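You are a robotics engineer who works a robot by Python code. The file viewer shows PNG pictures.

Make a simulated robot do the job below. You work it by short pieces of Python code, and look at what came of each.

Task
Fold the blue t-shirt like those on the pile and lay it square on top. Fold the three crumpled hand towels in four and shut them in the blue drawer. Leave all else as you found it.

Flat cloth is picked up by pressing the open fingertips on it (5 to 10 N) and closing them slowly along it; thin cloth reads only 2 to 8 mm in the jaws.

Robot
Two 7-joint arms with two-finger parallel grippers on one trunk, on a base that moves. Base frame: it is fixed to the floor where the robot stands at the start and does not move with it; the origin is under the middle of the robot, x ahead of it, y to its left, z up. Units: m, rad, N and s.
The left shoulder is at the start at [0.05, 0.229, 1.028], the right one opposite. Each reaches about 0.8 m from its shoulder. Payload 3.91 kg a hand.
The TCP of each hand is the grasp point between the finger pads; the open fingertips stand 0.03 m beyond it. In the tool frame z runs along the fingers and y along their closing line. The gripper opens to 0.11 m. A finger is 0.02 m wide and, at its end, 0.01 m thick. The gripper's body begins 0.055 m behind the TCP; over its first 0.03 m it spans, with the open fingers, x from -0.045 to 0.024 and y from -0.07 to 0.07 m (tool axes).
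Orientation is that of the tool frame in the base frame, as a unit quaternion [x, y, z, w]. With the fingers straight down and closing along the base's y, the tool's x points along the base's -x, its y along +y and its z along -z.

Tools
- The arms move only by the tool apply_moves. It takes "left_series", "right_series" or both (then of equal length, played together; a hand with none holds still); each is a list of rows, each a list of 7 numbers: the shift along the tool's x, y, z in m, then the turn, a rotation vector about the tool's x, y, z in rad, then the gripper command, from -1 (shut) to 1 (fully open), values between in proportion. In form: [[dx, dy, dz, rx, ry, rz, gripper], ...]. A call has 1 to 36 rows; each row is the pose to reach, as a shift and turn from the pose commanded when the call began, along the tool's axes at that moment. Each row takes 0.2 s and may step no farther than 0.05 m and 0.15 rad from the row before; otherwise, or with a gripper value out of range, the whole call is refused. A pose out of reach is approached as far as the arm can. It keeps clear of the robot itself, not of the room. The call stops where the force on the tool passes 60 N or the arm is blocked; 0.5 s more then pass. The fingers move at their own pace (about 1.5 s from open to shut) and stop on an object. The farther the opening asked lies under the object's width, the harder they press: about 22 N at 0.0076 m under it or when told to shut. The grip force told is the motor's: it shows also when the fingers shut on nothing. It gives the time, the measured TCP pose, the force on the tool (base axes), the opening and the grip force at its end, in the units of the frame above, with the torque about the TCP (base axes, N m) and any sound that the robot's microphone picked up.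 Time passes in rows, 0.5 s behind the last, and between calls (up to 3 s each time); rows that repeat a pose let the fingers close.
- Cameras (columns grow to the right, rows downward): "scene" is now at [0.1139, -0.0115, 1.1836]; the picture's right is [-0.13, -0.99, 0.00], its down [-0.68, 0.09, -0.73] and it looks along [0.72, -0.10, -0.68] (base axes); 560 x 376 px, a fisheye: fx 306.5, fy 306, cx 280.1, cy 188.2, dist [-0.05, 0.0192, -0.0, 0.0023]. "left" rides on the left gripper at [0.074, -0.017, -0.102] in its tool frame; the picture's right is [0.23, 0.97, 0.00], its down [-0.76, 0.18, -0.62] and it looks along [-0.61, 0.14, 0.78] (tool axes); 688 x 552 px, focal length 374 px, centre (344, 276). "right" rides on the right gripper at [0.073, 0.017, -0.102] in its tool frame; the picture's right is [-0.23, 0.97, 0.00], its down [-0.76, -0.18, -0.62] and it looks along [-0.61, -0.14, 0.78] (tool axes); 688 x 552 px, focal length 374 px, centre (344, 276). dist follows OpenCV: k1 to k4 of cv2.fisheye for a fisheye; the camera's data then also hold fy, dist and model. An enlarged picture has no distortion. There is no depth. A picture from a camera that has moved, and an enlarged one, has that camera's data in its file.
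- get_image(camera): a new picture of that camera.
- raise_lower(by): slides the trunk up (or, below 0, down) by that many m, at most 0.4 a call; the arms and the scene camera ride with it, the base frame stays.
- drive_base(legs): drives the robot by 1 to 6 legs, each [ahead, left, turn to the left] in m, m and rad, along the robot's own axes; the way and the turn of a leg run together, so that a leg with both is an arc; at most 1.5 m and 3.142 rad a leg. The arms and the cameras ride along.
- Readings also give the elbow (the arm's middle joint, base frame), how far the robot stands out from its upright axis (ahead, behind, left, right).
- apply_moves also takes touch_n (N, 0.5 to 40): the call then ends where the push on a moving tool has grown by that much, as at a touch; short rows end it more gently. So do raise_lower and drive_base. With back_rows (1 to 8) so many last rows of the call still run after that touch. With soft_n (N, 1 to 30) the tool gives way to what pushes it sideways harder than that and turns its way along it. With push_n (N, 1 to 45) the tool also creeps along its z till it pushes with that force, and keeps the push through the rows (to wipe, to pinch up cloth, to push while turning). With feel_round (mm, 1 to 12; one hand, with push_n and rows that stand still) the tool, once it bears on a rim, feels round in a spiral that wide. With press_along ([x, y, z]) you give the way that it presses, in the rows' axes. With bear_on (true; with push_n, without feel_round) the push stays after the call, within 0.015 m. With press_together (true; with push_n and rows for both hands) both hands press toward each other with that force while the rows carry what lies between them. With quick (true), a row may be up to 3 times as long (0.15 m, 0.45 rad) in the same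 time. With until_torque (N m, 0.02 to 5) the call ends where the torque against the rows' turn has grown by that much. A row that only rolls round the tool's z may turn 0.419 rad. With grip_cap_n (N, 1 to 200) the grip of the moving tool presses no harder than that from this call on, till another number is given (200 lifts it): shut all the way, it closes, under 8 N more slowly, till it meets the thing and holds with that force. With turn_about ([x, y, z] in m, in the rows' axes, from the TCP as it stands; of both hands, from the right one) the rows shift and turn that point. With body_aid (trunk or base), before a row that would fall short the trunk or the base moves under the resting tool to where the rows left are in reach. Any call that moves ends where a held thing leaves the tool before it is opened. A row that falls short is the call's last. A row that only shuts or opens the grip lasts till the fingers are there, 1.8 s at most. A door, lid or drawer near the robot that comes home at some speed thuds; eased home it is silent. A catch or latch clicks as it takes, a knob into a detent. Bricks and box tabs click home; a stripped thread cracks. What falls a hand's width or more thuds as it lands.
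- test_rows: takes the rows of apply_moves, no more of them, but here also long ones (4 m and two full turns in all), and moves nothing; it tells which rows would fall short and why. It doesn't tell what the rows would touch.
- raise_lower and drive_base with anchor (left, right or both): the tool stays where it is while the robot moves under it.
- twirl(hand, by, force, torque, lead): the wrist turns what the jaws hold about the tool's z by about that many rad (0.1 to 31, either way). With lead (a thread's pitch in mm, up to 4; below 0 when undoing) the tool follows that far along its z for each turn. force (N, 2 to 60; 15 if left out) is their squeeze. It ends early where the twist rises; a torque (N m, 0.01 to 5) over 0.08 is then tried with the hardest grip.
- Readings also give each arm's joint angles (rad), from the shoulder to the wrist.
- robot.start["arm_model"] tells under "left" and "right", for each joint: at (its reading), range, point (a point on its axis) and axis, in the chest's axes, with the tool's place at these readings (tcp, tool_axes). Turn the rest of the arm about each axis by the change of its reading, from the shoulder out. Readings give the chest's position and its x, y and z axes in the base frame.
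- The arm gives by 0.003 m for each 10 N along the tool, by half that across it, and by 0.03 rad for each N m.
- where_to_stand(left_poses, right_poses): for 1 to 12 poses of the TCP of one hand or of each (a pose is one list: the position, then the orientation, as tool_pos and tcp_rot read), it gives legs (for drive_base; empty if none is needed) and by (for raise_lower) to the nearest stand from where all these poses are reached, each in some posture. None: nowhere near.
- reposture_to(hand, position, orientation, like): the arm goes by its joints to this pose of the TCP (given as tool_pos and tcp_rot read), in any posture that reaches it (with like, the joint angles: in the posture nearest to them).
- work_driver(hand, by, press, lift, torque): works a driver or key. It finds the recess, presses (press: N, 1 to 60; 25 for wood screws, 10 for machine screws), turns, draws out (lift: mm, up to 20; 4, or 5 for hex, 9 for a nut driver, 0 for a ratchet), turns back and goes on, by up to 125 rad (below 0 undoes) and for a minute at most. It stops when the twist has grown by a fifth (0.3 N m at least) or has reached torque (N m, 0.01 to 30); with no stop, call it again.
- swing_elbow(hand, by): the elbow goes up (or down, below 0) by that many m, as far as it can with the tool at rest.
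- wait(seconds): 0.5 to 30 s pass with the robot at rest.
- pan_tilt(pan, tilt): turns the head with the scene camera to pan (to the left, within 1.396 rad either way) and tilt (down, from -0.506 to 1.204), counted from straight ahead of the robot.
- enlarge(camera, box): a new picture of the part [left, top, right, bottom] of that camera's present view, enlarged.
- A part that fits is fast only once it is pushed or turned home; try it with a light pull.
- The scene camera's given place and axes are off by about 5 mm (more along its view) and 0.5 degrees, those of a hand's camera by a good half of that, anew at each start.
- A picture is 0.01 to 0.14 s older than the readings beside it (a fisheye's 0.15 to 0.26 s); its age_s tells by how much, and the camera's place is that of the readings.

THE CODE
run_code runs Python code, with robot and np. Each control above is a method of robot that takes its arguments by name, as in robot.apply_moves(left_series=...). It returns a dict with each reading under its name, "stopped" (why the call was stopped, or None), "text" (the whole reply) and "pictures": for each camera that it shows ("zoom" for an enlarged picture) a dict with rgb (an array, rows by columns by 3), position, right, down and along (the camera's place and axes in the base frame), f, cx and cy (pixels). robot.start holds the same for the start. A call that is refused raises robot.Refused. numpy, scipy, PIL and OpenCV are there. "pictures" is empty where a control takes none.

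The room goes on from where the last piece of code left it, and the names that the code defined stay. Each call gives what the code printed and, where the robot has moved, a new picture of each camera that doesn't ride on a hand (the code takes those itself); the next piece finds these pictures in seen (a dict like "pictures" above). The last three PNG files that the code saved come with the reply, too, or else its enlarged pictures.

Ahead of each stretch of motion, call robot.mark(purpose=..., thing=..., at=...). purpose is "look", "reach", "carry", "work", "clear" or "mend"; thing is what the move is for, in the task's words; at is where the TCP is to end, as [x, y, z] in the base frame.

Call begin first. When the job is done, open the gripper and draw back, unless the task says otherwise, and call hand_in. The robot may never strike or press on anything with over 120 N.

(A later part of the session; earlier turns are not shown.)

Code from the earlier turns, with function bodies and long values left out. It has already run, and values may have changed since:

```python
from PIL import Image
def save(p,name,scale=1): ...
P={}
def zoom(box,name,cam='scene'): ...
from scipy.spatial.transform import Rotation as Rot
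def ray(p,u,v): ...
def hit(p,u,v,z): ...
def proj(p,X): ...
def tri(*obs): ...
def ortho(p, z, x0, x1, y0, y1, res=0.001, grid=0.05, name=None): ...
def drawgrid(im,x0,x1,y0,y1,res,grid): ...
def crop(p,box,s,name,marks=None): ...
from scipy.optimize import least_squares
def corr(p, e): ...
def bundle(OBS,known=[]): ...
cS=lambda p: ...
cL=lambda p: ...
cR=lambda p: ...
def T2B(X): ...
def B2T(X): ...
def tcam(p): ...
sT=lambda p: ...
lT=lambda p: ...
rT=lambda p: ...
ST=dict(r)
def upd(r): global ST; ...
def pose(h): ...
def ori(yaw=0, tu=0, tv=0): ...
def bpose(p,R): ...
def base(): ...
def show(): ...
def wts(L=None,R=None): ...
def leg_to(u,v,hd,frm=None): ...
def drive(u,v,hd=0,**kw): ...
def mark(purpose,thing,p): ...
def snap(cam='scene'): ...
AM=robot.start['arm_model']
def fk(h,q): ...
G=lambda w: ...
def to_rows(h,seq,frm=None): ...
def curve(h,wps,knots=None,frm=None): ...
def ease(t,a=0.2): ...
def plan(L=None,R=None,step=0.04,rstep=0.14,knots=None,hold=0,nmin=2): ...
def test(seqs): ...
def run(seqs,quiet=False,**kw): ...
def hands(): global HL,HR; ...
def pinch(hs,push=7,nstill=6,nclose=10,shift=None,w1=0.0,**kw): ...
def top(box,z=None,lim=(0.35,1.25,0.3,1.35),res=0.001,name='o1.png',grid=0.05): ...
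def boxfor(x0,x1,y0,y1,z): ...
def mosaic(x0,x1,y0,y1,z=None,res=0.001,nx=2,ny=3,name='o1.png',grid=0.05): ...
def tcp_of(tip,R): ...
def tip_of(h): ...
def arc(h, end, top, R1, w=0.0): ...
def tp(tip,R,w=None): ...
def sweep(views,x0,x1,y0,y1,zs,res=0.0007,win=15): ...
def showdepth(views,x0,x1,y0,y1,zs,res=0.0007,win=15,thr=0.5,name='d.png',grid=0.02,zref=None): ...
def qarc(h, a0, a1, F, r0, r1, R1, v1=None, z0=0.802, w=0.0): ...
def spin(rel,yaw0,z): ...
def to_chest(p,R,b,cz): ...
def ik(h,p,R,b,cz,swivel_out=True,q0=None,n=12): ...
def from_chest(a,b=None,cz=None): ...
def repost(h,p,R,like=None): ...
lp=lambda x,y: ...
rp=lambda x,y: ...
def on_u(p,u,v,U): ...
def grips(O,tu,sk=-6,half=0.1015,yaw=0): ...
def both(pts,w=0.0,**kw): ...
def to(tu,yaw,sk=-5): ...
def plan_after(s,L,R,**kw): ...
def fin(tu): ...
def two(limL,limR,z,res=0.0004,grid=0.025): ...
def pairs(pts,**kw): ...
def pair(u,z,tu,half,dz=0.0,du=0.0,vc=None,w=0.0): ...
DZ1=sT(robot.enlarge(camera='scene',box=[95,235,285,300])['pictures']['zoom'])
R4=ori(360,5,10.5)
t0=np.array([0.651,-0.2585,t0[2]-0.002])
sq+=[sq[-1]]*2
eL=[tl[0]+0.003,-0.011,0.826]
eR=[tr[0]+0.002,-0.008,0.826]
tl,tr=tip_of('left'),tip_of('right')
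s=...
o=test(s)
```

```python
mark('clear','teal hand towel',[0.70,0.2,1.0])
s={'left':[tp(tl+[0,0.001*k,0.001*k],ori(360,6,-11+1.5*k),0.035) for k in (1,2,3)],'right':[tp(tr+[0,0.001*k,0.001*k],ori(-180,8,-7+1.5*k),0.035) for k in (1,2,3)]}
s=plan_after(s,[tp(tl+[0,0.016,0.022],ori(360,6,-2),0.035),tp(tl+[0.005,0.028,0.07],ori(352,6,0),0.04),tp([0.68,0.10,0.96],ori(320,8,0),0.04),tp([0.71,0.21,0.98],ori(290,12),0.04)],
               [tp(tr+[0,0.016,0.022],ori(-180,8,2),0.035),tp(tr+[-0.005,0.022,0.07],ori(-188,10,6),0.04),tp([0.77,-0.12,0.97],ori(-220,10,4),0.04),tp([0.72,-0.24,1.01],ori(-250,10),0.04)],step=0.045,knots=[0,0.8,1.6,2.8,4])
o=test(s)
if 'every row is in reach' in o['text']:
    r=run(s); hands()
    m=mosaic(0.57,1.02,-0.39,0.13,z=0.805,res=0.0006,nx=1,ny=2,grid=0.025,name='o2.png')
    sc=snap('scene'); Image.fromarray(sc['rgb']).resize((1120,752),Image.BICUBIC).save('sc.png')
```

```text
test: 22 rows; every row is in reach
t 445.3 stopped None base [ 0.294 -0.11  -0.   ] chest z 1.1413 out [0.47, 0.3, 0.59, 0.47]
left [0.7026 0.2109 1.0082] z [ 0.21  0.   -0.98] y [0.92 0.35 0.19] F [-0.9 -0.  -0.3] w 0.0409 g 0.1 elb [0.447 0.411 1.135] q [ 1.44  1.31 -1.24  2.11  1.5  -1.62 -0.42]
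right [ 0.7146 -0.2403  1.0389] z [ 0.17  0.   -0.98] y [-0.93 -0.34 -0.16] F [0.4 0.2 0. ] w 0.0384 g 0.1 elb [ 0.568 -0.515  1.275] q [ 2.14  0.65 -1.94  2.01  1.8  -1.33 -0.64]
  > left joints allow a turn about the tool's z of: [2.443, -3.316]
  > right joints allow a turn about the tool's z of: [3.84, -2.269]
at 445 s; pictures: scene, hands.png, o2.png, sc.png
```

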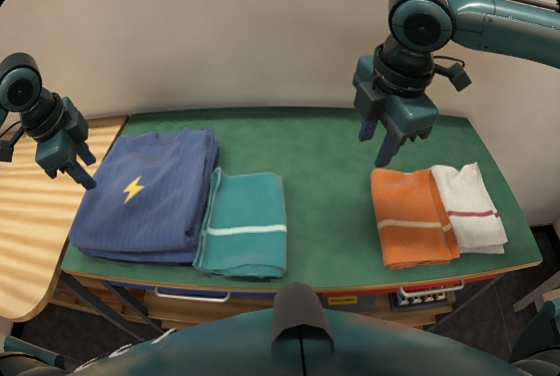

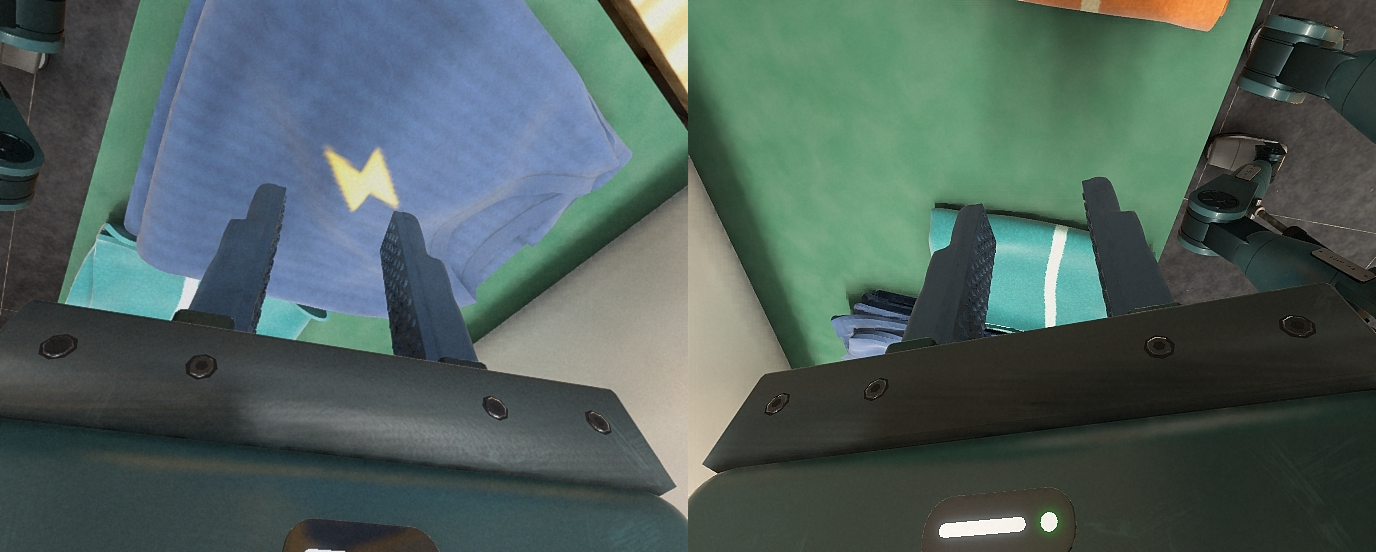

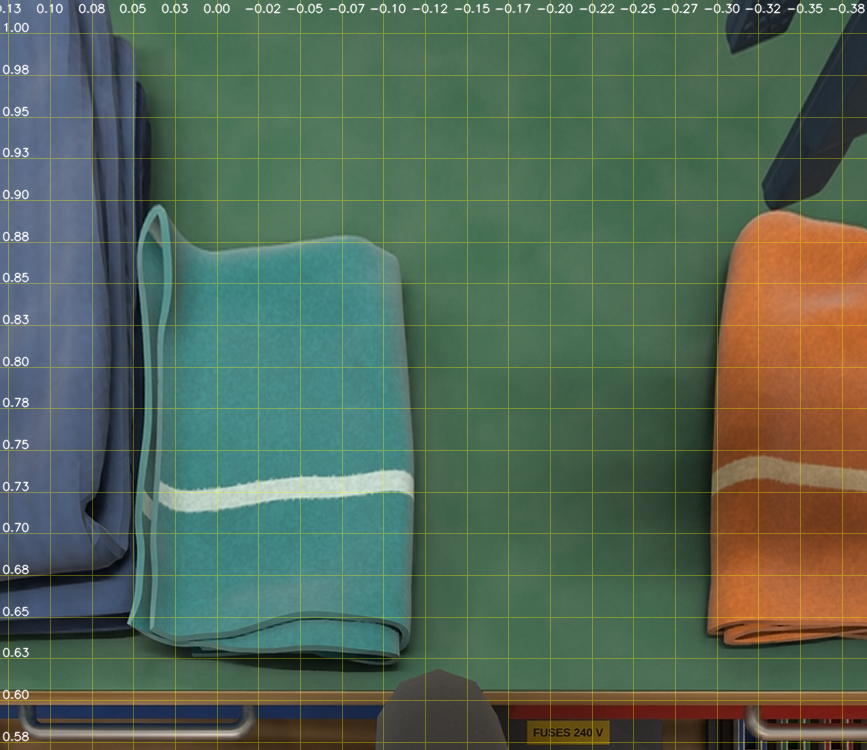

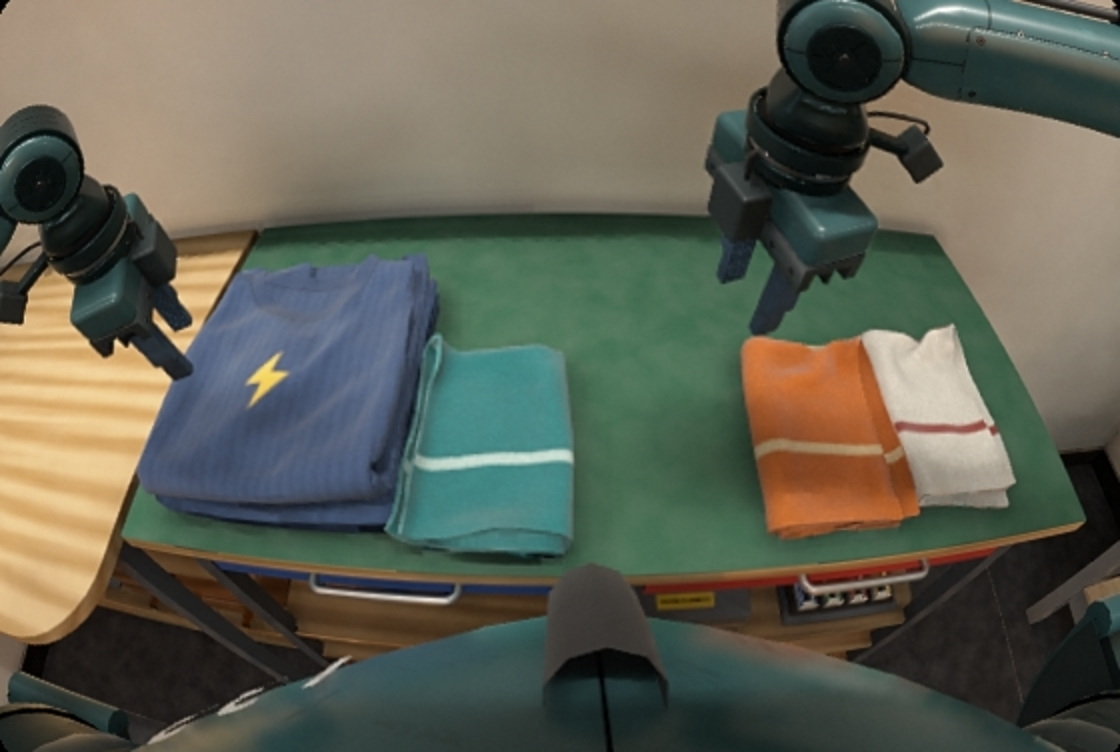

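```python
DZ2=sT(zoom([100,265,290,320],'z2.png'))
save(DZ1,'z1.png')
FZ=sT(zoom([470,200,560,376],'z3.png'))
```

```text
z2.png (560, 560, 3) {'position': array([ 0.3651, -0.2115,  1.2889]), 'right': array([-0.2524, -0.9676,  0.    ]), 'down': array([-0.7265,  0.1895, -0.6605]), 'along': array([ 0.6392, -0.1667, -0.7508]), 'f': 719.5, 'cx': 534.7, 'cy': -8.7, 'age_s': 0.199}
z3.png (560, 560, 3) {'position': array([ 0.3651, -0.2115,  1.2889]), 'right': array([-0.2524, -0.9676,  0.    ]), 'down': array([-0.7265,  0.1895, -0.6605]), 'along': array([ 0.6392, -0.1667, -0.7508]), 'f': 266.8, 'cx': -12.3, 'cy': -12.3, 'age_s': 0.199}
at 445 s; pictures: z2.png, z1.png, z3.png
```

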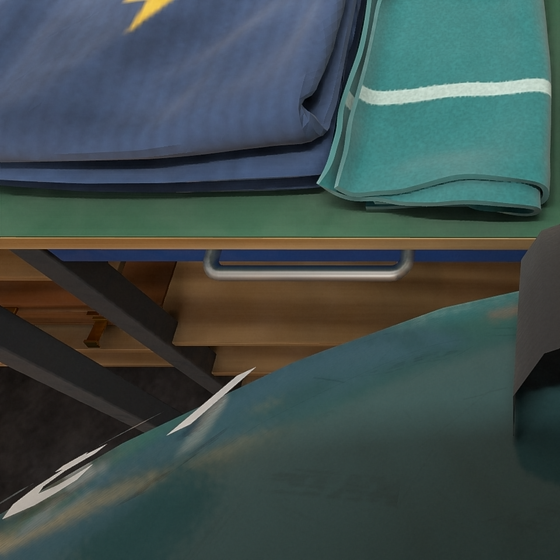

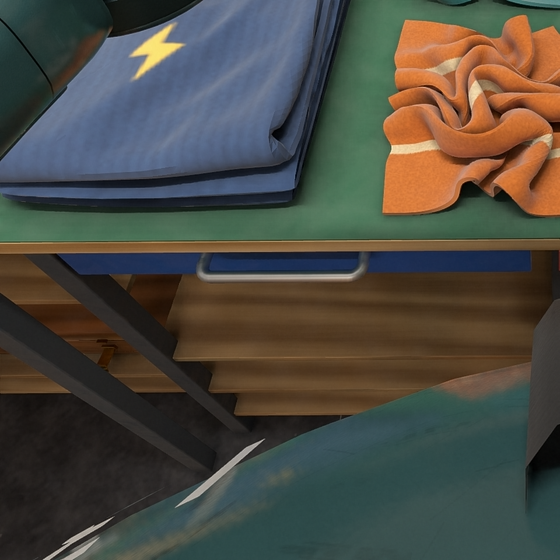

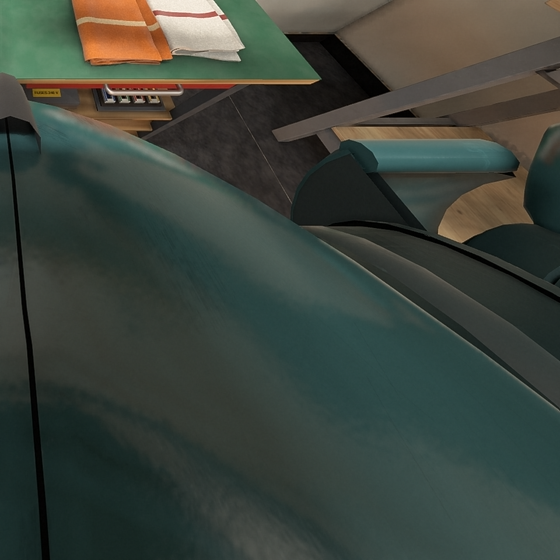

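```python
print('bar left',tri((DZ1,208,278),(DZ2,216,274)))
print('bar right',tri((DZ1,354,277),(DZ2,394,276)))
print('bar mid',tri((DZ1,281,278),(DZ2,305,275)))
print('front low-left',tri((DZ1,80,275),(DZ2,62,261)))
print('front low right',[on_u(DZ1,530,272,u) for u in (0.60,0.61,0.62,0.63)])
print('front low left',[on_u(DZ1,80,275,u) for u in (0.60,0.61,0.62,0.63)],[on_u(DZ2,62,261,u) for u in (0.60,0.61,0.62,0.63)])
print('table lower lip',[on_u(DZ1,300,252,u) for u in (0.60,0.606)],[on_u(DZ2,300,250,u) for u in (0.60,0.606)])
print('furniture foot',hit(FZ,277,140,0.0))
print('leg up',[ (px,hit(FZ,*px,z).round(2)) for px in [(560,50)] for z in (0.5,0.7,0.8,0.9)])
print('shelf corner',[hit(FZ,332,128,z).round(2) for z in (0.15,0.25,0.35)])
print('room corner',hit(FZ,333,35,0.06))
print([k for k in P.keys()][:80])
Image.fromarray(robot.start['pictures']['scene']['rgb']).resize((1120,752),Image.BICUBIC).save('st.png')
```

```text
bar left (array([0.6181, 0.1527, 0.7023]), [0.0007, 0.0007])
bar right (array([0.6176, 0.0079, 0.7016]), [0.0013, 0.0013])
bar mid (array([0.6189, 0.0814, 0.6987]), [0.0009, 0.0009])
front low-left (array([0.6528, 0.3257, 0.6381]), [0.0005, 0.0005])
front low right [array([ 0.6   , -0.1696,  0.7491]), array([ 0.61  , -0.169 ,  0.7277]), array([ 0.62  , -0.1684,  0.7064]), array([ 0.63  , -0.1678,  0.6851])]
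front low left [array([0.6   , 0.2483, 0.7504]), array([0.61  , 0.2629, 0.7291]), array([0.62  , 0.2775, 0.7078]), array([0.63  , 0.292 , 0.6865])] [array([0.6   , 0.2338, 0.7765]), array([0.61  , 0.2513, 0.7503]), array([0.62  , 0.2688, 0.7241]), array([0.63  , 0.2863, 0.6979])]
table lower lip [array([0.6   , 0.0329, 0.7928]), array([0.606 , 0.0373, 0.7809])] [array([0.6   , 0.0576, 0.7969]), array([0.606 , 0.0627, 0.7819])]
furniture foot [ 0.67502577 -1.33373956  0.        ]
leg up [((560, 50), array([ 0.83, -1.95,  0.5 ])), ((560, 50), array([ 0.72, -1.48,  0.7 ])), ((560, 50), array([ 0.67, -1.25,  0.8 ])), ((560, 50), array([ 0.61, -1.02,  0.9 ]))]
shelf corner [array([ 0.69, -1.43,  0.15]), array([ 0.66, -1.32,  0.25]), array([ 0.64, -1.2 ,  0.35])]
room corner [ 1.15464213 -1.91918495  0.06      ]
['scene', 'left', 'right', 'z1.png', 'z2.png', 'z3.png', 'z4.png', 'z5.png', 'z6.png', 'z7.png', 'z8.png', 'z9.png', 'z10.png', 'zA.png', 'zB.png', 'zC.png']
at 445 s; pictures: st.png
```

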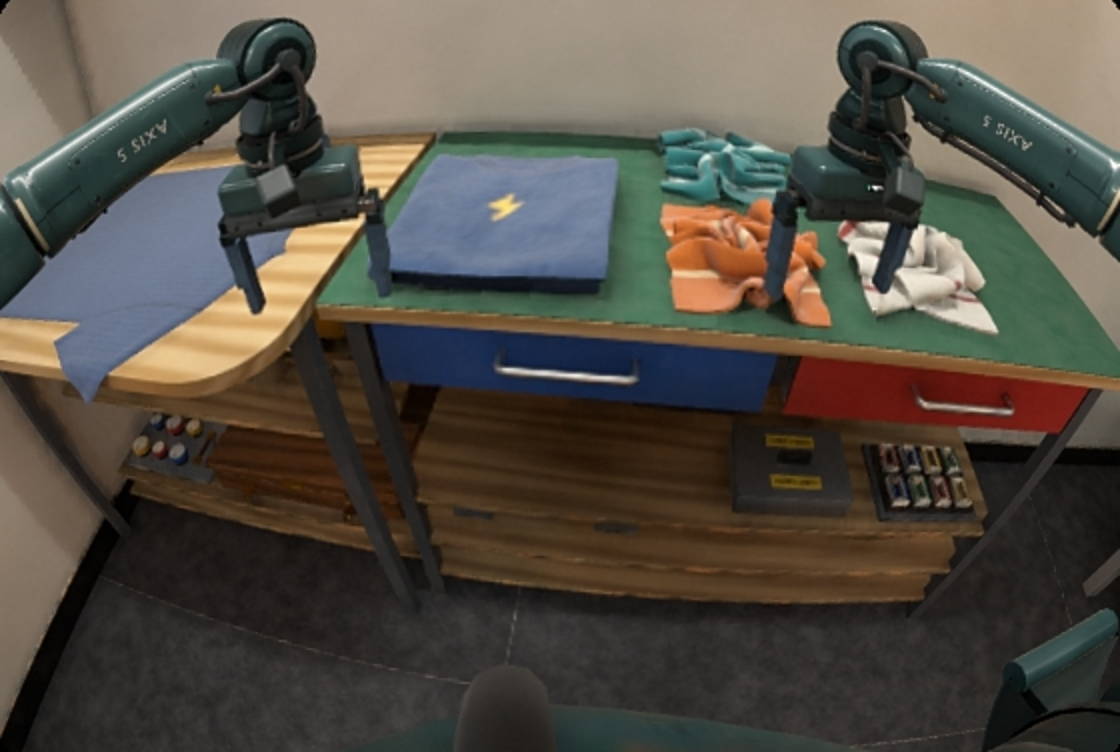

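```python
S0=sT(robot.start['pictures']['scene'])
print('bar left',tri((DZ1,208,278),(DZ2,216,274),(S0,503/2,370/2)))
print('bar right',tri((DZ1,354,277),(DZ2,394,276),(S0,630/2,380/2)))
print('front low right',tri((DZ1,530,272),(S0,764/2,410/2)))
print('front low left',tri((DZ1,80,275),(DZ2,62,261),(S0,386/2,380/2)))
print('table lip low',on_u(S0,560/2,336/2,0.606),'top',on_u(S0,560/2,322/2,0.606))
am=robot.start['arm_model']['left']; print([j['range'] for j in am['joints']] if 'joints' in am else am)
```

```text
bar left (array([0.6159, 0.1509, 0.709 ]), [0.002, 0.0006, 0.0025])
bar right (array([0.6137, 0.0061, 0.7122]), [0.0021, 0.0011, 0.0015])
front low right (array([ 0.6464, -0.1668,  0.6501]), [0.0001, 0.0001])
front low left (array([0.6517, 0.3243, 0.6412]), [0.0011, 0.0002, 0.0012])
table lip low [0.606  0.0852 0.7757] top [0.606  0.0851 0.7944]
{'at': [1.71095, 0.46618, -1.52559, 1.27566, -1.47899, 1.70658, -2.32199], 'range': [[-1.15192, 2.96706], [-0.40143, 2.56563], [-2.56563, 2.56563], [0.03491, 2.51327], [-2.86234, 2.86234], [-2.00713, 2.00713], [-3.00197, 3.00197]], 'point': [[0.05, 0.1646, 0.0], [0.05, 0.229, 0.0], [0.1323, 0.2708, 0.0116], [0.333, 0.3505, 0.0408], [0.4123, 0.2949, 0.0559], [0.5503, 0.1474, 0.0843], [0.5504, 0.1471, 0.0293]], 'axis': [[0.0, -1.0, 0.0], [-0.1396, 0.0, 0.9902], [-0.8845, -0.4495, -0.1247], [0.1596, -0.0403, -0.9864], [-0.6767, 0.723, -0.1391], [0.7304, 0.683, -0.0027], [-0.0006, 0.0045, 1.0]], 'slides': [False, False, False, False, False, False, False], 'tcp': [0.5505, 0.1465, -0.1057], 'tool_axes': [[-1.0, -0.0008, -0.0006], [-0.0008, 1.0, -0.0045], [0.0006, -0.0045, -1.0]]}
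at 445 s; pictures: none, as the robot has not moved
```

```python
BAR=np.array([0.615,0.079,0.708])
def hori(tu,psi):
    R=ori(270,tu); y=R[:,1]
    for sg in (1,-1):
        R2=Rot.from_rotvec(y*np.radians(psi)*sg).as_matrix()@R
        if R2[1,2]>=-1e-9: return R2
def body_clear(p,R):
    # least distance of the gripper's body (box) to the table's lip (u>0.606, z 0.775..0.797)
    best=1
    for x in np.linspace(-0.06,0.03,7):
        for y in np.linspace(-0.07,0.07,15):
            for z in np.linspace(-0.055,-0.11,4):
                q=p+R@[x if z<-0.085 else np.clip(x,-0.045,0.024),y,z]; du=max(0.606-q[0],0); dz=max(0.775-q[2],q[2]-0.797,0); best=min(best,np.hypot(du,dz))
    return best
for b in [(0.25,-0.47,0),(0.15,-0.47,0)]:
  for cz in (1.05,1.14):
    for tu,psi in [(70,0),(70,20),(75,30)]:
        R=hori(tu,psi); p=BAR-0.010*R[:,2]
        out=[]
        for d in (0,0.15,0.30):
            sol=ik('left',p-[d,0,0],R,np.array(b),cz,n=6,q0=[0.5,0.9,-1.5,1.8,0.5,-1.2,0])
            out.append([list(x) for x in sol if x[5]<0][:1])
        print(b,cz,tu,psi,'clear %.3f'%body_clear(p,R)); 
        for x in out: print('     ',np.array(x))
```

```text
(0.25, -0.47, 0) 1.05 70 0 clear 0.028
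      [[ 0.25  1.63 -1.4   1.67 -1.53 -0.8   1.52]]
      [[-0.28  1.72 -1.4   1.75 -1.54 -1.34  1.54]]
      [[-0.73  1.56 -1.4   1.59 -1.58 -1.78  1.54]]
(0.25, -0.47, 0) 1.05 70 20 clear 0.010
      [[ 0.29  1.59 -1.4   1.85 -0.91 -0.97  0.94]]
      [[-0.23  1.69 -1.4   1.95 -1.13 -1.41  1.22]]
      [[-0.69  1.55 -1.4   1.81 -1.27 -1.82  1.38]]
(0.25, -0.47, 0) 1.05 75 30 clear 0.006
      [[ 0.3   1.49 -1.4   1.85 -0.78 -1.19  0.84]]
      [[-0.18  1.6  -1.4   1.97 -0.99 -1.55  1.13]]
      [[-0.63  1.48 -1.4   1.85 -1.14 -1.91  1.34]]
(0.25, -0.47, 0) 1.14 70 0 clear 0.028
      [[ 0.2   1.35 -1.4   1.35 -1.61 -0.86  1.58]]
      [[-0.21  1.43 -1.4   1.44 -1.59 -1.26  1.56]]
      [[-0.57  1.29 -1.4   1.27 -1.62 -1.63  1.6 ]]
(0.25, -0.47, 0) 1.14 70 20 clear 0.010
      [[ 0.22  1.32 -1.4   1.54 -1.02 -0.99  1.04]]
      [[-0.18  1.4  -1.4   1.64 -1.17 -1.34  1.22]]
      [[-0.55  1.29 -1.4   1.5  -1.28 -1.66  1.39]]
(0.25, -0.47, 0) 1.14 75 30 clear 0.006
      [[ 0.23  1.23 -1.4   1.52 -0.88 -1.19  0.94]]
      [[-0.15  1.32 -1.4   1.64 -1.03 -1.49  1.15]]
      [[-0.51  1.23 -1.4   1.51 -1.14 -1.77  1.35]]
(0.15, -0.47, 0) 1.05 70 0 clear 0.028
      [[ 0.54  1.45 -1.4   1.48 -1.56 -0.51  1.53]]
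      [[ 0.08  1.69 -1.4   1.72 -1.53 -0.97  1.53]]
      [[-0.45  1.69 -1.4   1.72 -1.55 -1.51  1.54]]
(0.15, -0.47, 0) 1.05 70 20 clear 0.010
      [[ 0.56  1.41 -1.4   1.65 -0.72 -0.76  0.72]]
      [[ 0.13  1.65 -1.4   1.91 -0.99 -1.1   1.05]]
      [[-0.4   1.67 -1.4   1.93 -1.19 -1.56  1.29]]
(0.15, -0.47, 0) 1.05 75 30 clear 0.006
      [[ 0.55  1.32 -1.4   1.64 -0.64 -1.01  0.66]]
      [[ 0.15  1.55 -1.4   1.92 -0.85 -1.3   0.94]]
      [[-0.35  1.59 -1.4   1.96 -1.05 -1.68  1.21]]
(0.15, -0.47, 0) 1.14 70 0 clear 0.028
      [[ 0.45  1.2  -1.4   1.14 -1.72 -0.62  1.68]]
      [[ 0.07  1.4  -1.4   1.41 -1.59 -0.99  1.56]]
      [[-0.34  1.4  -1.4   1.41 -1.6  -1.4   1.56]]
(0.15, -0.47, 0) 1.14 70 20 clear 0.010
      [[ 0.46  1.17 -1.4   1.33 -0.93 -0.77  0.92]]
      [[ 0.09  1.37 -1.4   1.6  -1.07 -1.1   1.1 ]]
      [[-0.31  1.38 -1.4   1.62 -1.21 -1.46  1.28]]
(0.15, -0.47, 0) 1.14 75 30 clear 0.006
      [[ 0.46  1.08 -1.4   1.3  -0.8  -0.99  0.83]]
      [[ 0.11  1.28 -1.4   1.59 -0.93 -1.28  1.01]]
      [[-0.27  1.31 -1.4   1.63 -1.07 -1.59  1.22]]
at 445 s; pictures: none, as the robot has not moved
```

```python
RH=hori(70,0)
PH=BAR-0.010*RH[:,2]
mark('reach','blue drawer',PH-0.07*RH[:,2])
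drive(0.22,-0.47,0)
upd(robot.raise_lower(by=-0.07))
upd(robot.pan_tilt(pan=0.85,tilt=0.80)); show()
DZ3=snap('scene'); Image.fromarray(DZ3['rgb']).resize((1120,752),Image.BICUBIC).save('sc.png')
s=plan(L=[tp([0.565,-0.02,0.90],ori(278,28),0.04),tp([0.535,0.07,0.79],ori(270,55),0.04),(PH-0.07*RH[:,2],RH,0.04)],R=[tp([0.61,-0.72,0.96],ori(-255,10),0.04),tp([0.60,-0.76,0.965],ori(-260,10),0.04),tp([0.59,-0.80,0.97],ori(-265,10),0.04)],step=0.04)
o=test(s)
o2=test(plan_after(plan_after(s,[(PH,RH,0.04)],None),[(PH-[0.33,0,0],RH,0)],None))
```

```text
t 449.1 stopped None base [ 0.224 -0.481 -0.002] chest z 1.1414 out [0.47, 0.3, 0.59, 0.47]
left [ 0.6288 -0.1575  1.008 ] z [ 0.21  0.   -0.98] y [0.92 0.35 0.19] F [-0.9 -0.1 -0.1] w 0.0409 g 0.0 elb [0.372 0.042 1.135] q [ 1.44  1.31 -1.24  2.12  1.5  -1.62 -0.42]
right [ 0.64   -0.6082  1.0389] z [ 0.17  0.   -0.98] y [-0.93 -0.34 -0.17] F [0.3 0.2 0. ] w 0.0384 g 0.1 elb [ 0.492 -0.882  1.274] q [ 2.14  0.65 -1.94  2.01  1.8  -1.33 -0.64]
t 452.1 stopped None base [ 0.224 -0.481 -0.002] chest z 1.0706 out [0.47, 0.3, 0.59, 0.47]
left [ 0.6287 -0.1577  0.9377] z [ 0.21  0.   -0.98] y [0.92 0.35 0.2 ] F [-0.8 -0.2 -0.1] w 0.0409 g 0.1 elb [0.373 0.042 1.065] q [ 1.46  1.31 -1.26  2.11  1.5  -1.62 -0.42]
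right [ 0.6402 -0.6086  0.9685] z [ 0.17  0.   -0.98] y [-0.93 -0.34 -0.17] F [ 0.4  0.  -0.2] w 0.0384 g 0.0 elb [ 0.492 -0.882  1.204] q [ 2.14  0.65 -1.94  2.01  1.81 -1.33 -0.64]
test: 14 rows; every row is in reach
test: 27 rows; left hand would fall short: row 16, 19, 20, 21, 22, 23, 24, 25, 26, 27 (row 16: joint 2, 3 at its end (1 is at the shoulder); short by 0.009 m and 0.0 rad; another posture of the arm reaches the last pose; with body_aid the robot looks for a place from which the rows are in reach)
at 452 s; pictures: scene, sc.png
```

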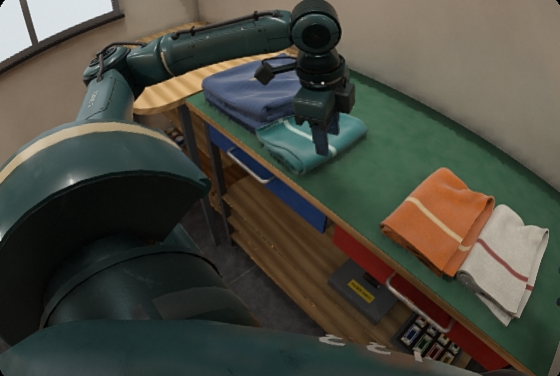

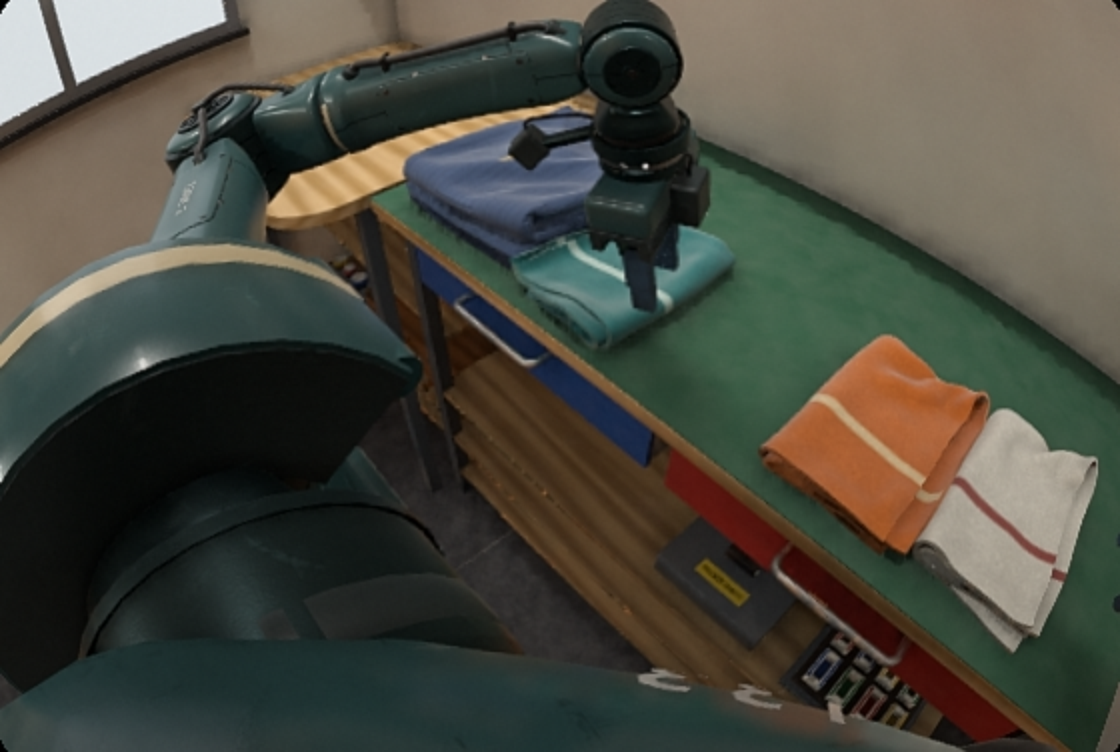

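```python
def ptest(tu,psi,dz,dv=0,pull=0.33,du=0):
    R=hori(tu,psi); off=np.array([du,0,-dz]); p=BAR+[0,dv,0]-0.010*R[:,2]+off
    s=plan(L=[tp(np.array([0.565,-0.02,0.90])+off,ori(278,28),0.04),tp(np.array([0.535,0.07+dv,0.79])+off,hori(55,psi*0.8),0.04),(p-0.07*R[:,2],R,0.04)],step=0.05)
    s=plan_after(plan_after(s,[(p,R,0.04)],None,step=0.05),[(p-[pull,0,0],R,0)],None,step=0.045)
    n=len(s['left'])
    o=robot.test_rows(left_series=to_rows('left',s['left'][:36]))
    print(tu,psi,dz,dv,du,n,o['text'][:200])
    return o
for dz in (0,0.05,0.10,0.15):
    for tu,psi,dv in [(70,0,0),(70,15,0),(70,15,-0.04),(65,0,-0.04),(80,10,-0.03)]:
        o=ptest(tu,psi,dz,dv)
print(o.keys())
```

```text
70 0 0 0 0 24 left hand would fall short: row 14, 17, 18, 19, 20, 21, 22, 23, 24 (row 14: joint 2, 3 at its end (1 is at the shoulder); short by 0.009 m and 0.0 rad; another posture of the arm reaches the last pose
70 15 0 0 0 24 left hand would fall short: row 12, 13, 14, 15, 16, 17, 18, 19, 20, 21, 22, 23, 24 (row 12: joint 2, 3 at its end (1 is at the shoulder); short by 0.011 m and 0.035 rad; another posture of the arm rea
70 15 0 -0.04 0 24 left hand would fall short: row 11, 12, 13, 14, 15, 16, 17, 18, 19, 20, 21, 22, 23, 24 (row 11: joint 2, 3 at its end (1 is at the shoulder); short by 0.021 m and 0.07 rad; another posture of the arm 
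65 0 0 -0.04 0 23 every row is in reach
80 10 0 -0.03 0 25 left hand would fall short: row 11, 12, 13, 14, 15, 16, 17, 18, 19, 20, 21, 22, 23, 24, 25 (row 11: joint 3 at its end (1 is at the shoulder); short by 0.015 m and 0.07 rad; another posture of the arm
70 0 0.05 0 0 24 every row is in reach
70 15 0.05 0 0 24 left hand would fall short: row 10, 11, 12, 13, 14, 15, 16, 17, 18, 19, 20, 21, 22, 23, 24 (row 10: joint 3 at its end (1 is at the shoulder); short by 0.017 m and 0.052 rad; another posture of the ar
70 15 0.05 -0.04 0 24 left hand would fall short: row 10, 11, 12, 13, 14, 15, 16, 17, 18, 19, 20, 21, 22, 23, 24 (row 10: joint 2, 3 at its end (1 is at the shoulder); short by 0.023 m and 0.087 rad; another posture of the
65 0 0.05 -0.04 0 23 every row is in reach
80 10 0.05 -0.03 0 25 left hand would fall short: row 10, 11, 12, 13, 14, 15, 16, 17, 18, 19, 20, 21, 22, 23, 24, 25 (row 10: joint 3 at its end (1 is at the shoulder); short by 0.018 m and 0.087 rad; another posture of th
70 0 0.1 0 0 24 every row is in reach
70 15 0.1 0 0 25 left hand would fall short: row 10 (row 10: joint 3 at its end (1 is at the shoulder); short by 0.022 m and 0.087 rad; another posture of the arm reaches the last pose; with body_aid the robot looks f
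70 15 0.1 -0.04 0 25 every row is in reach
65 0 0.1 -0.04 0 24 left hand would fall short: row 10, 11, 12, 13, 14, 15, 16, 17, 18, 19, 20, 21, 22, 23, 24 (row 10: joint 2, 3 at its end (1 is at the shoulder); short by 0.016 m and 0.035 rad; another posture of the
80 10 0.1 -0.03 0 26 left hand would fall short: row 10 (row 10: joint 3 at its end (1 is at the shoulder); short by 0.028 m and 0.122 rad; another posture of the arm reaches the last pose; with body_aid the robot looks f
70 0 0.15 0 0 25 left hand would fall short: row 10, 11, 12, 13, 14, 15, 16, 17, 18, 19, 20, 21, 22, 23, 24, 25 (row 10: joint 2, 3 at its end (1 is at the shoulder); short by 0.007 m and 0.017 rad; another posture of
70 15 0.15 0 0 26 every row is in reach
70 15 0.15 -0.04 0 26 every row is in reach
65 0 0.15 -0.04 0 25 every row is in reach
80 10 0.15 -0.03 0 27 every row is in reach
dict_keys(['stopped', 'text', 'every row is in reach', 'pictures'])
at 452 s; pictures: scene
```

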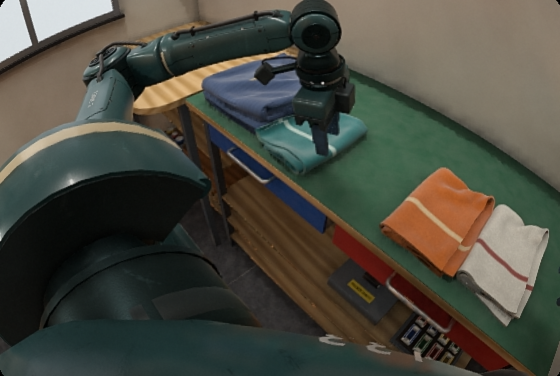

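```python
RH=hori(66,0); PH=BAR+[0,-0.03,0]-0.010*RH[:,2]
print('clear',body_clear(PH,RH))
s=plan(L=[tp([0.565,-0.02,0.90],ori(278,28),0.04),tp([0.535,0.04,0.79],ori(270,55),0.04),(PH-0.07*RH[:,2],RH,0.04)],R=[tp([0.63,-0.68,0.95],ori(-252,10),0.04),tp([0.62,-0.74,0.96],ori(-256,10),0.04),tp([0.61,-0.78,0.965],ori(-260,10),0.04)],step=0.045)
o=test(s)
o2=test(plan_after(plan_after(s,[(PH,RH,0.04)],None),[(PH-[0.33,0,0],RH,0)],None))
if 'every row is in reach' in o['text'] and 'every row is in reach' in o2['text']:
    mark('reach','blue drawer',PH-0.07*RH[:,2])
    r=run(s); hands()
    sc=snap('scene'); Image.fromarray(sc['rgb']).resize((1120,752),Image.BICUBIC).save('sc.png')
```

```text
clear 0.02195269054625997
test: 12 rows; every row is in reach
test: 25 rows; every row is in reach
t 455.1 stopped None base [ 0.224 -0.481 -0.002] chest z 1.071 out [0.43, 0.3, 0.63, 0.58]
left [0.5412 0.049  0.7408] z [ 0.91 -0.   -0.41] y [ 0.41 -0.    0.91] F [-2.4 -1.5 -0.3] w 0.0409 g 0.1 elb [ 0.099 -0.051  0.909] q [ 2.25  2.48 -2.52  1.83  1.97 -0.32 -2.72]
right [ 0.6043 -0.7794  0.9948] z [ 0.17 -0.   -0.99] y [-0.97 -0.18 -0.17] F [-0.1  0.4 -0.1] w 0.0384 g 0.1 elb [ 0.367 -0.996  1.146] q [ 2.31  1.23 -2.    2.14  1.78 -1.56 -0.88]
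  > left joints allow a turn about the tool's z of: [0.349, -5.934]
  > right joints allow a turn about the tool's z of: [3.84, -2.094]
at 455 s; pictures: scene, hands.png, sc.png
```

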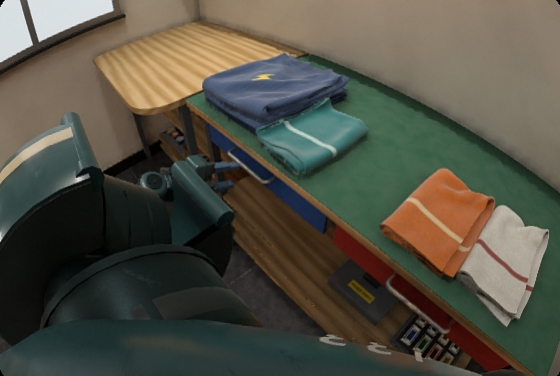

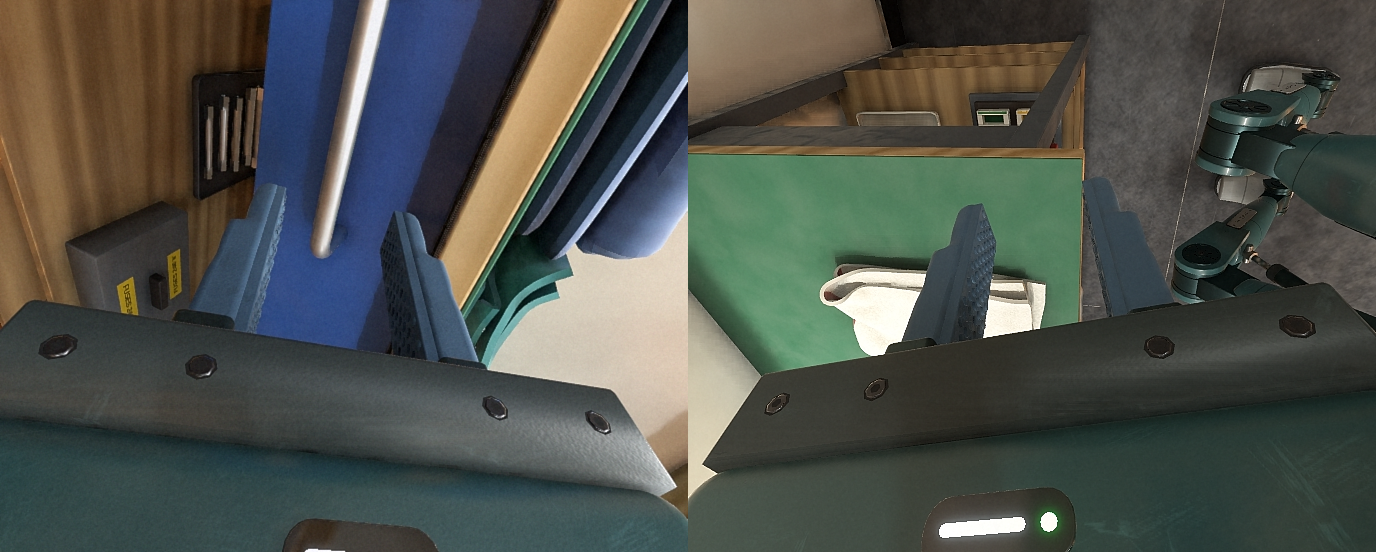

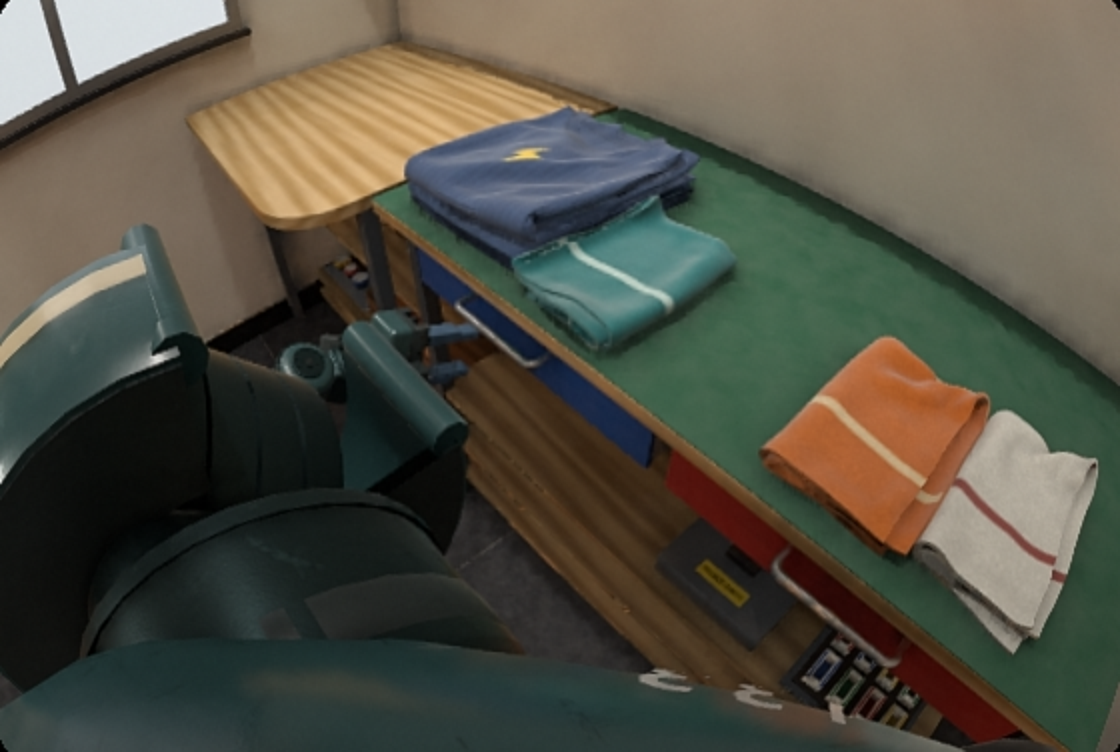

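```python
def plane(p,a,b):
    o,d1=ray(p,*a);_,d2=ray(p,*b);n=np.cross(d1,d2);n/=np.linalg.norm(n);return n,n@o
pl=[plane(HL,(374,5),(324,235)),plane(DZ1,(215,278),(345,277)),plane(DZ2,(225,274),(385,276)),plane(S0,(510/2,371/2),(625/2,380/2))]
for v in (0.03,0.05,0.08):
    A=np.array([[n[0],n[2]] for n,d in pl]);b=np.array([d-n[1]*v for n,d in pl])
    x,*_=np.linalg.lstsq(A,b,rcond=None);print(v,x.round(4),(A@x-b).round(4))
print('right bend',tri((HL,320,250),(DZ2,396,275)),on_u(HL,320,250,0.615))
print(ST['text'] if isinstance(ST,dict) and 'text' in ST else '')
```

```text
0.03 [0.6124 0.7142] [ 0.0001  0.0003 -0.0001 -0.0002]
0.05 [0.6127 0.7138] [ 0.0001  0.0002 -0.     -0.0002]
0.08 [0.6132 0.7132] [ 0.0001  0.      0.     -0.0001]
right bend (array([0.6118, 0.004 , 0.7151]), [0.001, 0.001]) [6.150e-01 6.000e-04 7.135e-01]
time_s: 455.1
left_tool_pos: [0.5361, -0.0889, 0.7408]
left_tcp_rot: [0.664, 0.512, 0.333, 0.432]
left_contact_force: [-2.7, -0.8, -0.3]
left_moment: [-0.02, -0.18, 0.25]
left_gripper_width: 0.0409
left_grip_force: 0.1
left_joint angles: [2.251, 2.477, -2.52, 1.826, 1.972, -0.321, -2.721]
left_elbow: [0.0831, -0.0741, 0.9091]
right_tool_pos: [0.3884, -0.9065, 0.9948]
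right_tcp_rot: [-0.677, 0.731, -0.073, 0.045]
right_contact_force: [0.0, 0.4, -0.1]
right_moment: [-0.04, 0.01, -0.02]
right_gripper_width: 0.0384
right_grip_force: 0.1
right_joint angles: [2.307, 1.229, -2.005, 2.142, 1.777, -1.559, -0.878]
right_elbow: [0.1041, -1.056, 1.146]
left joints allow a turn about the tool's z of: [0.349, -5.934]
right joints allow a turn about the tool's z of: [3.84, -2.094]
trunk travel left (down, up): [-0.291, 0.212]
robot x, y, heading: [0.0959, -0.5223, -0.257]
stands out: [0.43, 0.3, 0.63, 0.58]
chest position: [0.0937, -0.5211, 1.071]
chest axes: [[0.9672, -0.2539, 0.0], [0.2539, 0.9672, 0.0], [0.0, 0.0, 1.0]]
head pan, tilt: [0.852, 0.799]
at 455 s; pictures: none, as the robot has not moved
```

```python
BAR=np.array([0.6127,0.079,0.7138]); PH=BAR+[0,-0.03,0]-0.012*RH[:,2]
s=plan(L=[(PH,RH,0.03)],step=0.025)
s['left']+=[(PH,RH,0.0)]*3
o=test(plan_after(s,[(PH-[0.33,0,0],RH,0)],None))
if 'every row is in reach' in o['text']:
    mark('reach','blue drawer',PH)
    r=run(s); hands()
```

```text
test: 18 rows; left hand would fall short: row 3, 4, 5, 6, 7, 8, 12, 13, 14, 15, 16, 17, 18 (row 3: joint 2, 3 at its end (1 is at the shoulder); short by 0.007 m and 0.0 rad; another posture of the arm reaches the last pose; with body_aid the robot looks for a place from which the rows are in reach)
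at 455 s; pictures: scene
```

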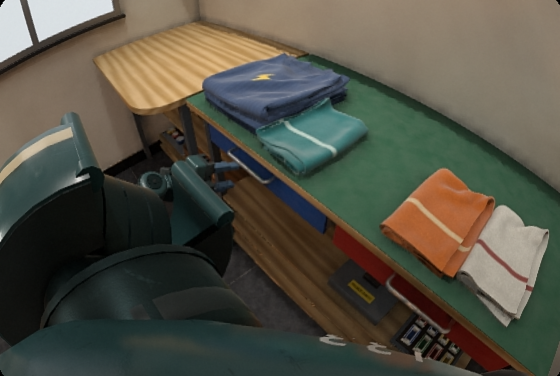

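```python
bnow=base();cz=1.071
lim=np.array(AM['left']['range'])
def ik_elb(p,R,q0,ez,b=bnow,cz=cz):
    pc,Rc=to_chest(p,R,b,cz)
    def f(q):
        a,Ra,pts=fk('left',q); return np.r_[(a-pc)*10,Rot.from_matrix(Ra.T@Rc).as_rotvec(),3*(pts[3][2]+cz-ez)]
    r_=least_squares(f,np.clip(q0,lim[:,0]+.01,lim[:,1]-.01),bounds=(lim[:,0],lim[:,1]),max_nfev=100)
    return r_.x,np.abs(r_.fun[:6]).max(),fk('left',r_.x)[2][3]+[b[0],b[1],cz]
qn=np.array(ST['left_joint angles']); p0,R0=pose('left')
q=qn.copy(); fam={}
for ez in np.arange(0.91,1.13,0.02):
    q,e,el=ik_elb(p0,R0,q,ez); fam[round(ez,2)]=q; print(round(ez,2),q.round(2),round(e,3),el.round(3))
for ez in (0.99,1.03,1.07):
    q=fam[ez].copy(); print('elbow',ez)
    for p in [p0+(PH-p0)*k for k in (0.5,1)]+[PH-[d,0,0] for d in (0.05,0.1,0.15,0.2,0.25,0.3,0.35)]:
        q,e,el=ik_elb(p,RH,q,ez); print('   ',p.round(3),q.round(2),round(e,3),el.round(3))
```

```text
0.91 [ 2.25  2.48 -2.51  1.83  1.99 -0.33 -2.74] 0.0 [ 0.099 -0.053  0.91 ]
0.93 [ 2.18  2.41 -2.54  1.83  2.21 -0.25 -2.9 ] 0.0 [ 0.101 -0.036  0.93 ]
0.95 [ 2.12  2.35 -2.55  1.83  2.36 -0.19 -3.  ] 0.015 [ 0.105 -0.024  0.947]
0.97 [ 2.07  2.3  -2.55  1.85  2.41 -0.15 -3.  ] 0.041 [ 0.108 -0.014  0.961]
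0.99 [ 2.02  2.26 -2.54  1.86  2.45 -0.11 -3.  ] 0.067 [ 0.113 -0.005  0.974]
1.01 [ 1.97  2.21 -2.53  1.88  2.49 -0.07 -3.  ] 0.093 [0.118 0.003 0.987]
1.03 [ 1.92  2.17 -2.51  1.89  2.53 -0.04 -3.  ] 0.12 [0.124 0.01  1.   ]
1.05 [ 1.86  2.13 -2.49  1.9   2.57 -0.01 -3.  ] 0.146 [0.131 0.017 1.012]
1.07 [ 1.38  1.84 -2.39  1.83  1.47  0.57 -1.69] 0.0 [0.203 0.05  1.07 ]
1.09 [ 0.87  1.76 -2.01  1.83  1.59  0.71 -1.7 ] 0.0 [0.239 0.056 1.09 ]
1.11 [-0.27  1.77 -1.05  1.83  1.73  0.92 -1.68] 0.0 [0.296 0.055 1.11 ]
elbow 0.99
    [0.571 0.049 0.73 ] [ 1.98  2.08 -2.57  1.82  2.58 -0.06 -3.  ] 0.129 [0.151 0.024 0.999]
    [0.602 0.049 0.719] [ 1.52  1.6  -2.57  1.68  1.68  0.64 -1.73] 0.007 [0.276 0.058 1.054]
    [0.552 0.049 0.719] [ 1.95  2.12 -2.57  1.81 -0.18  0.1  -0.27] 0.133 [0.14  0.018 1.   ]
    [0.502 0.049 0.719] [ 1.95  2.31 -2.57  1.82 -0.02  0.23 -0.58] 0.049 [ 0.094 -0.016  0.981]
    [0.452 0.049 0.719] [ 1.86  2.41 -2.56  1.81  0.17  0.36 -0.84] 0.0 [ 0.065 -0.038  0.99 ]
    [0.402 0.049 0.719] [ 1.83  2.57 -2.5   1.8  -0.07  0.48 -0.67] 0.0 [ 0.033 -0.073  0.991]
    [0.352 0.049 0.719] [ 1.72  2.57 -2.54  1.72  0.13  0.67 -0.87] 0.027 [ 0.026 -0.074  1.016]
    [0.302 0.049 0.719] [ 1.65  2.57 -2.57  1.62  0.15  0.86 -0.89] 0.069 [ 0.022 -0.074  1.034]
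    [0.252 0.049 0.719] [ 1.61  2.57 -2.57  1.5   0.06  1.03 -0.84] 0.15 [ 0.021 -0.074  1.045]
elbow 1.03
    [0.571 0.049 0.73 ] [ 1.63  1.8  -2.57  1.77  1.52  0.47 -1.73] 0.019 [0.216 0.052 1.05 ]
    [0.602 0.049 0.719] [ 1.53  1.6  -2.57  1.68  1.68  0.62 -1.74] 0.002 [0.274 0.058 1.054]
    [0.552 0.049 0.719] [ 1.53  1.77 -2.57  1.76  1.52  0.59 -1.71] 0.014 [0.223 0.054 1.056]
    [0.502 0.049 0.719] [ 1.68  2.07 -2.57  1.83  1.05  0.36 -1.46] 0.065 [0.139 0.025 1.04 ]
    [0.452 0.049 0.719] [ 1.72  2.28 -2.57  1.83  0.59  0.39 -1.15] 0.036 [ 0.085 -0.01   1.025]
    [0.402 0.049 0.719] [ 1.69  2.41 -2.57  1.8   0.41  0.51 -1.05] 0.009 [ 0.054 -0.038  1.028]
    [0.352 0.049 0.719] [ 1.67  2.54 -2.55  1.76  0.23  0.63 -0.95] 0.0 [ 0.028 -0.067  1.03 ]
    [0.302 0.049 0.719] [ 1.61  2.57 -2.57  1.68  0.2   0.79 -0.94] 0.033 [ 0.021 -0.074  1.045]
    [0.252 0.049 0.719] [ 1.55  2.57 -2.57  1.56  0.11  0.96 -0.87] 0.11 [ 0.02  -0.074  1.058]
elbow 1.07
    [0.571 0.049 0.73 ] [ 1.1   1.69 -2.17  1.76  1.63  0.65 -1.73] 0.0 [0.251 0.058 1.07 ]
    [0.602 0.049 0.719] [-0.88  1.66 -0.26  1.69  1.76  0.74 -1.71] 0.0 [0.303 0.057 1.07 ]
    [0.552 0.049 0.719] [ 1.03  1.68 -2.19  1.75  1.62  0.73 -1.71] 0.0 [0.254 0.058 1.07 ]
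    [0.502 0.049 0.719] [ 1.35  1.83 -2.52  1.8   1.44  0.72 -1.68] 0.0 [0.203 0.05  1.07 ]
    [0.452 0.049 0.719] [ 1.34  1.94 -2.57  1.81  1.29  0.76 -1.62] 0.008 [0.171 0.04  1.078]
    [0.402 0.049 0.719] [ 1.03  1.82 -2.57  1.78  1.4   1.12 -1.65] 0.027 [0.211 0.051 1.09 ]
    [0.352 0.049 0.719] [-1.1   1.69 -0.89  1.76  1.65  1.58 -1.66] 0.0 [0.3   0.057 1.07 ]
    [0.302 0.049 0.719] [ 0.55  1.63 -2.57  1.7   1.52  1.59 -1.67] 0.004 [0.256 0.058 1.068]
    [0.252 0.049 0.719] [-1.15  1.52 -1.02  1.62  1.53  1.73 -1.66] 0.019 [0.249 0.056 1.048]
at 455 s; pictures: none, as the robot has not moved
```

```python
def follow(h,q0,seq,b,cz,reg=0.0,qref=None,W=None):
    lim=np.array(AM[h]['range']);q=np.array(q0,float);out=[];W=np.ones(7) if W is None else np.array(W)
    prev=None
    for p,R,*_ in seq:
        pc,Rc=to_chest(p,R,b,cz)
        for it in range(40):
            a,Ra,_=fk(h,q); e=np.r_[pc-a,0.3*Rot.from_matrix(Rc@Ra.T).as_rotvec()]
            J=np.zeros((6,7))
            for j in range(7):
                dq=q.copy();dq[j]+=1e-4;a2,R2,_=fk(h,dq);J[:,j]=np.r_[(a2-a),0.3*Rot.from_matrix(R2@Ra.T).as_rotvec()]/1e-4
            Jw=J/W; Jp=Jw.T@np.linalg.inv(Jw@Jw.T+1e-4*np.eye(6))
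            d=(Jp@e)/W
            if reg and it==0: d+=(np.eye(7)-np.linalg.pinv(J)@J)@(reg*(np.array(qref)-q))
            m=np.abs(d).max()
            if m>0.08: d*=0.08/m
            q=np.clip(q+d,lim[:,0]+0.002,lim[:,1]-0.002)
            if np.abs(e).max()<5e-4 and it>0: break
        out.append((q.copy(),np.abs(e).max()))
    return out
R0=ori(290,12)
c=curve('left',[tp([0.565,-0.02,0.90],ori(278,28),0.04),tp([0.535,0.04,0.79],ori(270,55),0.04),(pose('left')[0],RH,0.04)],frm=(np.array([0.6287,-0.1577,0.9377]),R0))
path=[c(ease(i/12)) for i in range(1,13)]
for reg in (0,0.1):
    o=follow('left',[1.46,1.31,-1.26,2.11,1.5,-1.62,-0.42],path,bnow,1.071,reg=reg,qref=[1.71,0.47,-1.53,1.28,0,0,0])
    print('reg',reg)
    for q,e in o[1::2]: print(q.round(2),round(e,4))
print(qn)
```

```text
reg 0
[ 1.44  1.49 -1.25  2.19  1.49 -1.52 -0.57] 0.0003
[ 1.41  1.86 -1.31  2.25  1.5  -1.25 -0.95] 0.0001
[ 1.44  2.12 -1.5   2.27  1.48 -0.9  -1.27] 0.0002
[ 1.48  2.25 -1.91  2.19  1.42 -0.37 -1.61] 0.0002
[ 1.98  2.38 -2.38  1.97  1.86 -0.25 -2.43] 0.0
[ 2.26  2.5  -2.5   1.83  1.93 -0.35 -2.7 ] 0.0
reg 0.1
[ 1.49  1.49 -1.31  2.19  1.49 -1.52 -0.57] 0.0003
[ 1.49  1.85 -1.37  2.25  1.49 -1.27 -0.95] 0.0001
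[ 1.51  2.12 -1.55  2.27  1.47 -0.94 -1.28] 0.0002
[ 1.55  2.27 -1.93  2.19  1.42 -0.42 -1.62] 0.0002
[ 1.98  2.38 -2.38  1.97  1.84 -0.26 -2.42] 0.0
[ 2.31  2.55 -2.48  1.83  1.83 -0.41 -2.64] 0.0001
[ 2.251  2.477 -2.52   1.826  1.972 -0.321 -2.721]
at 455 s; pictures: none, as the robot has not moved
```

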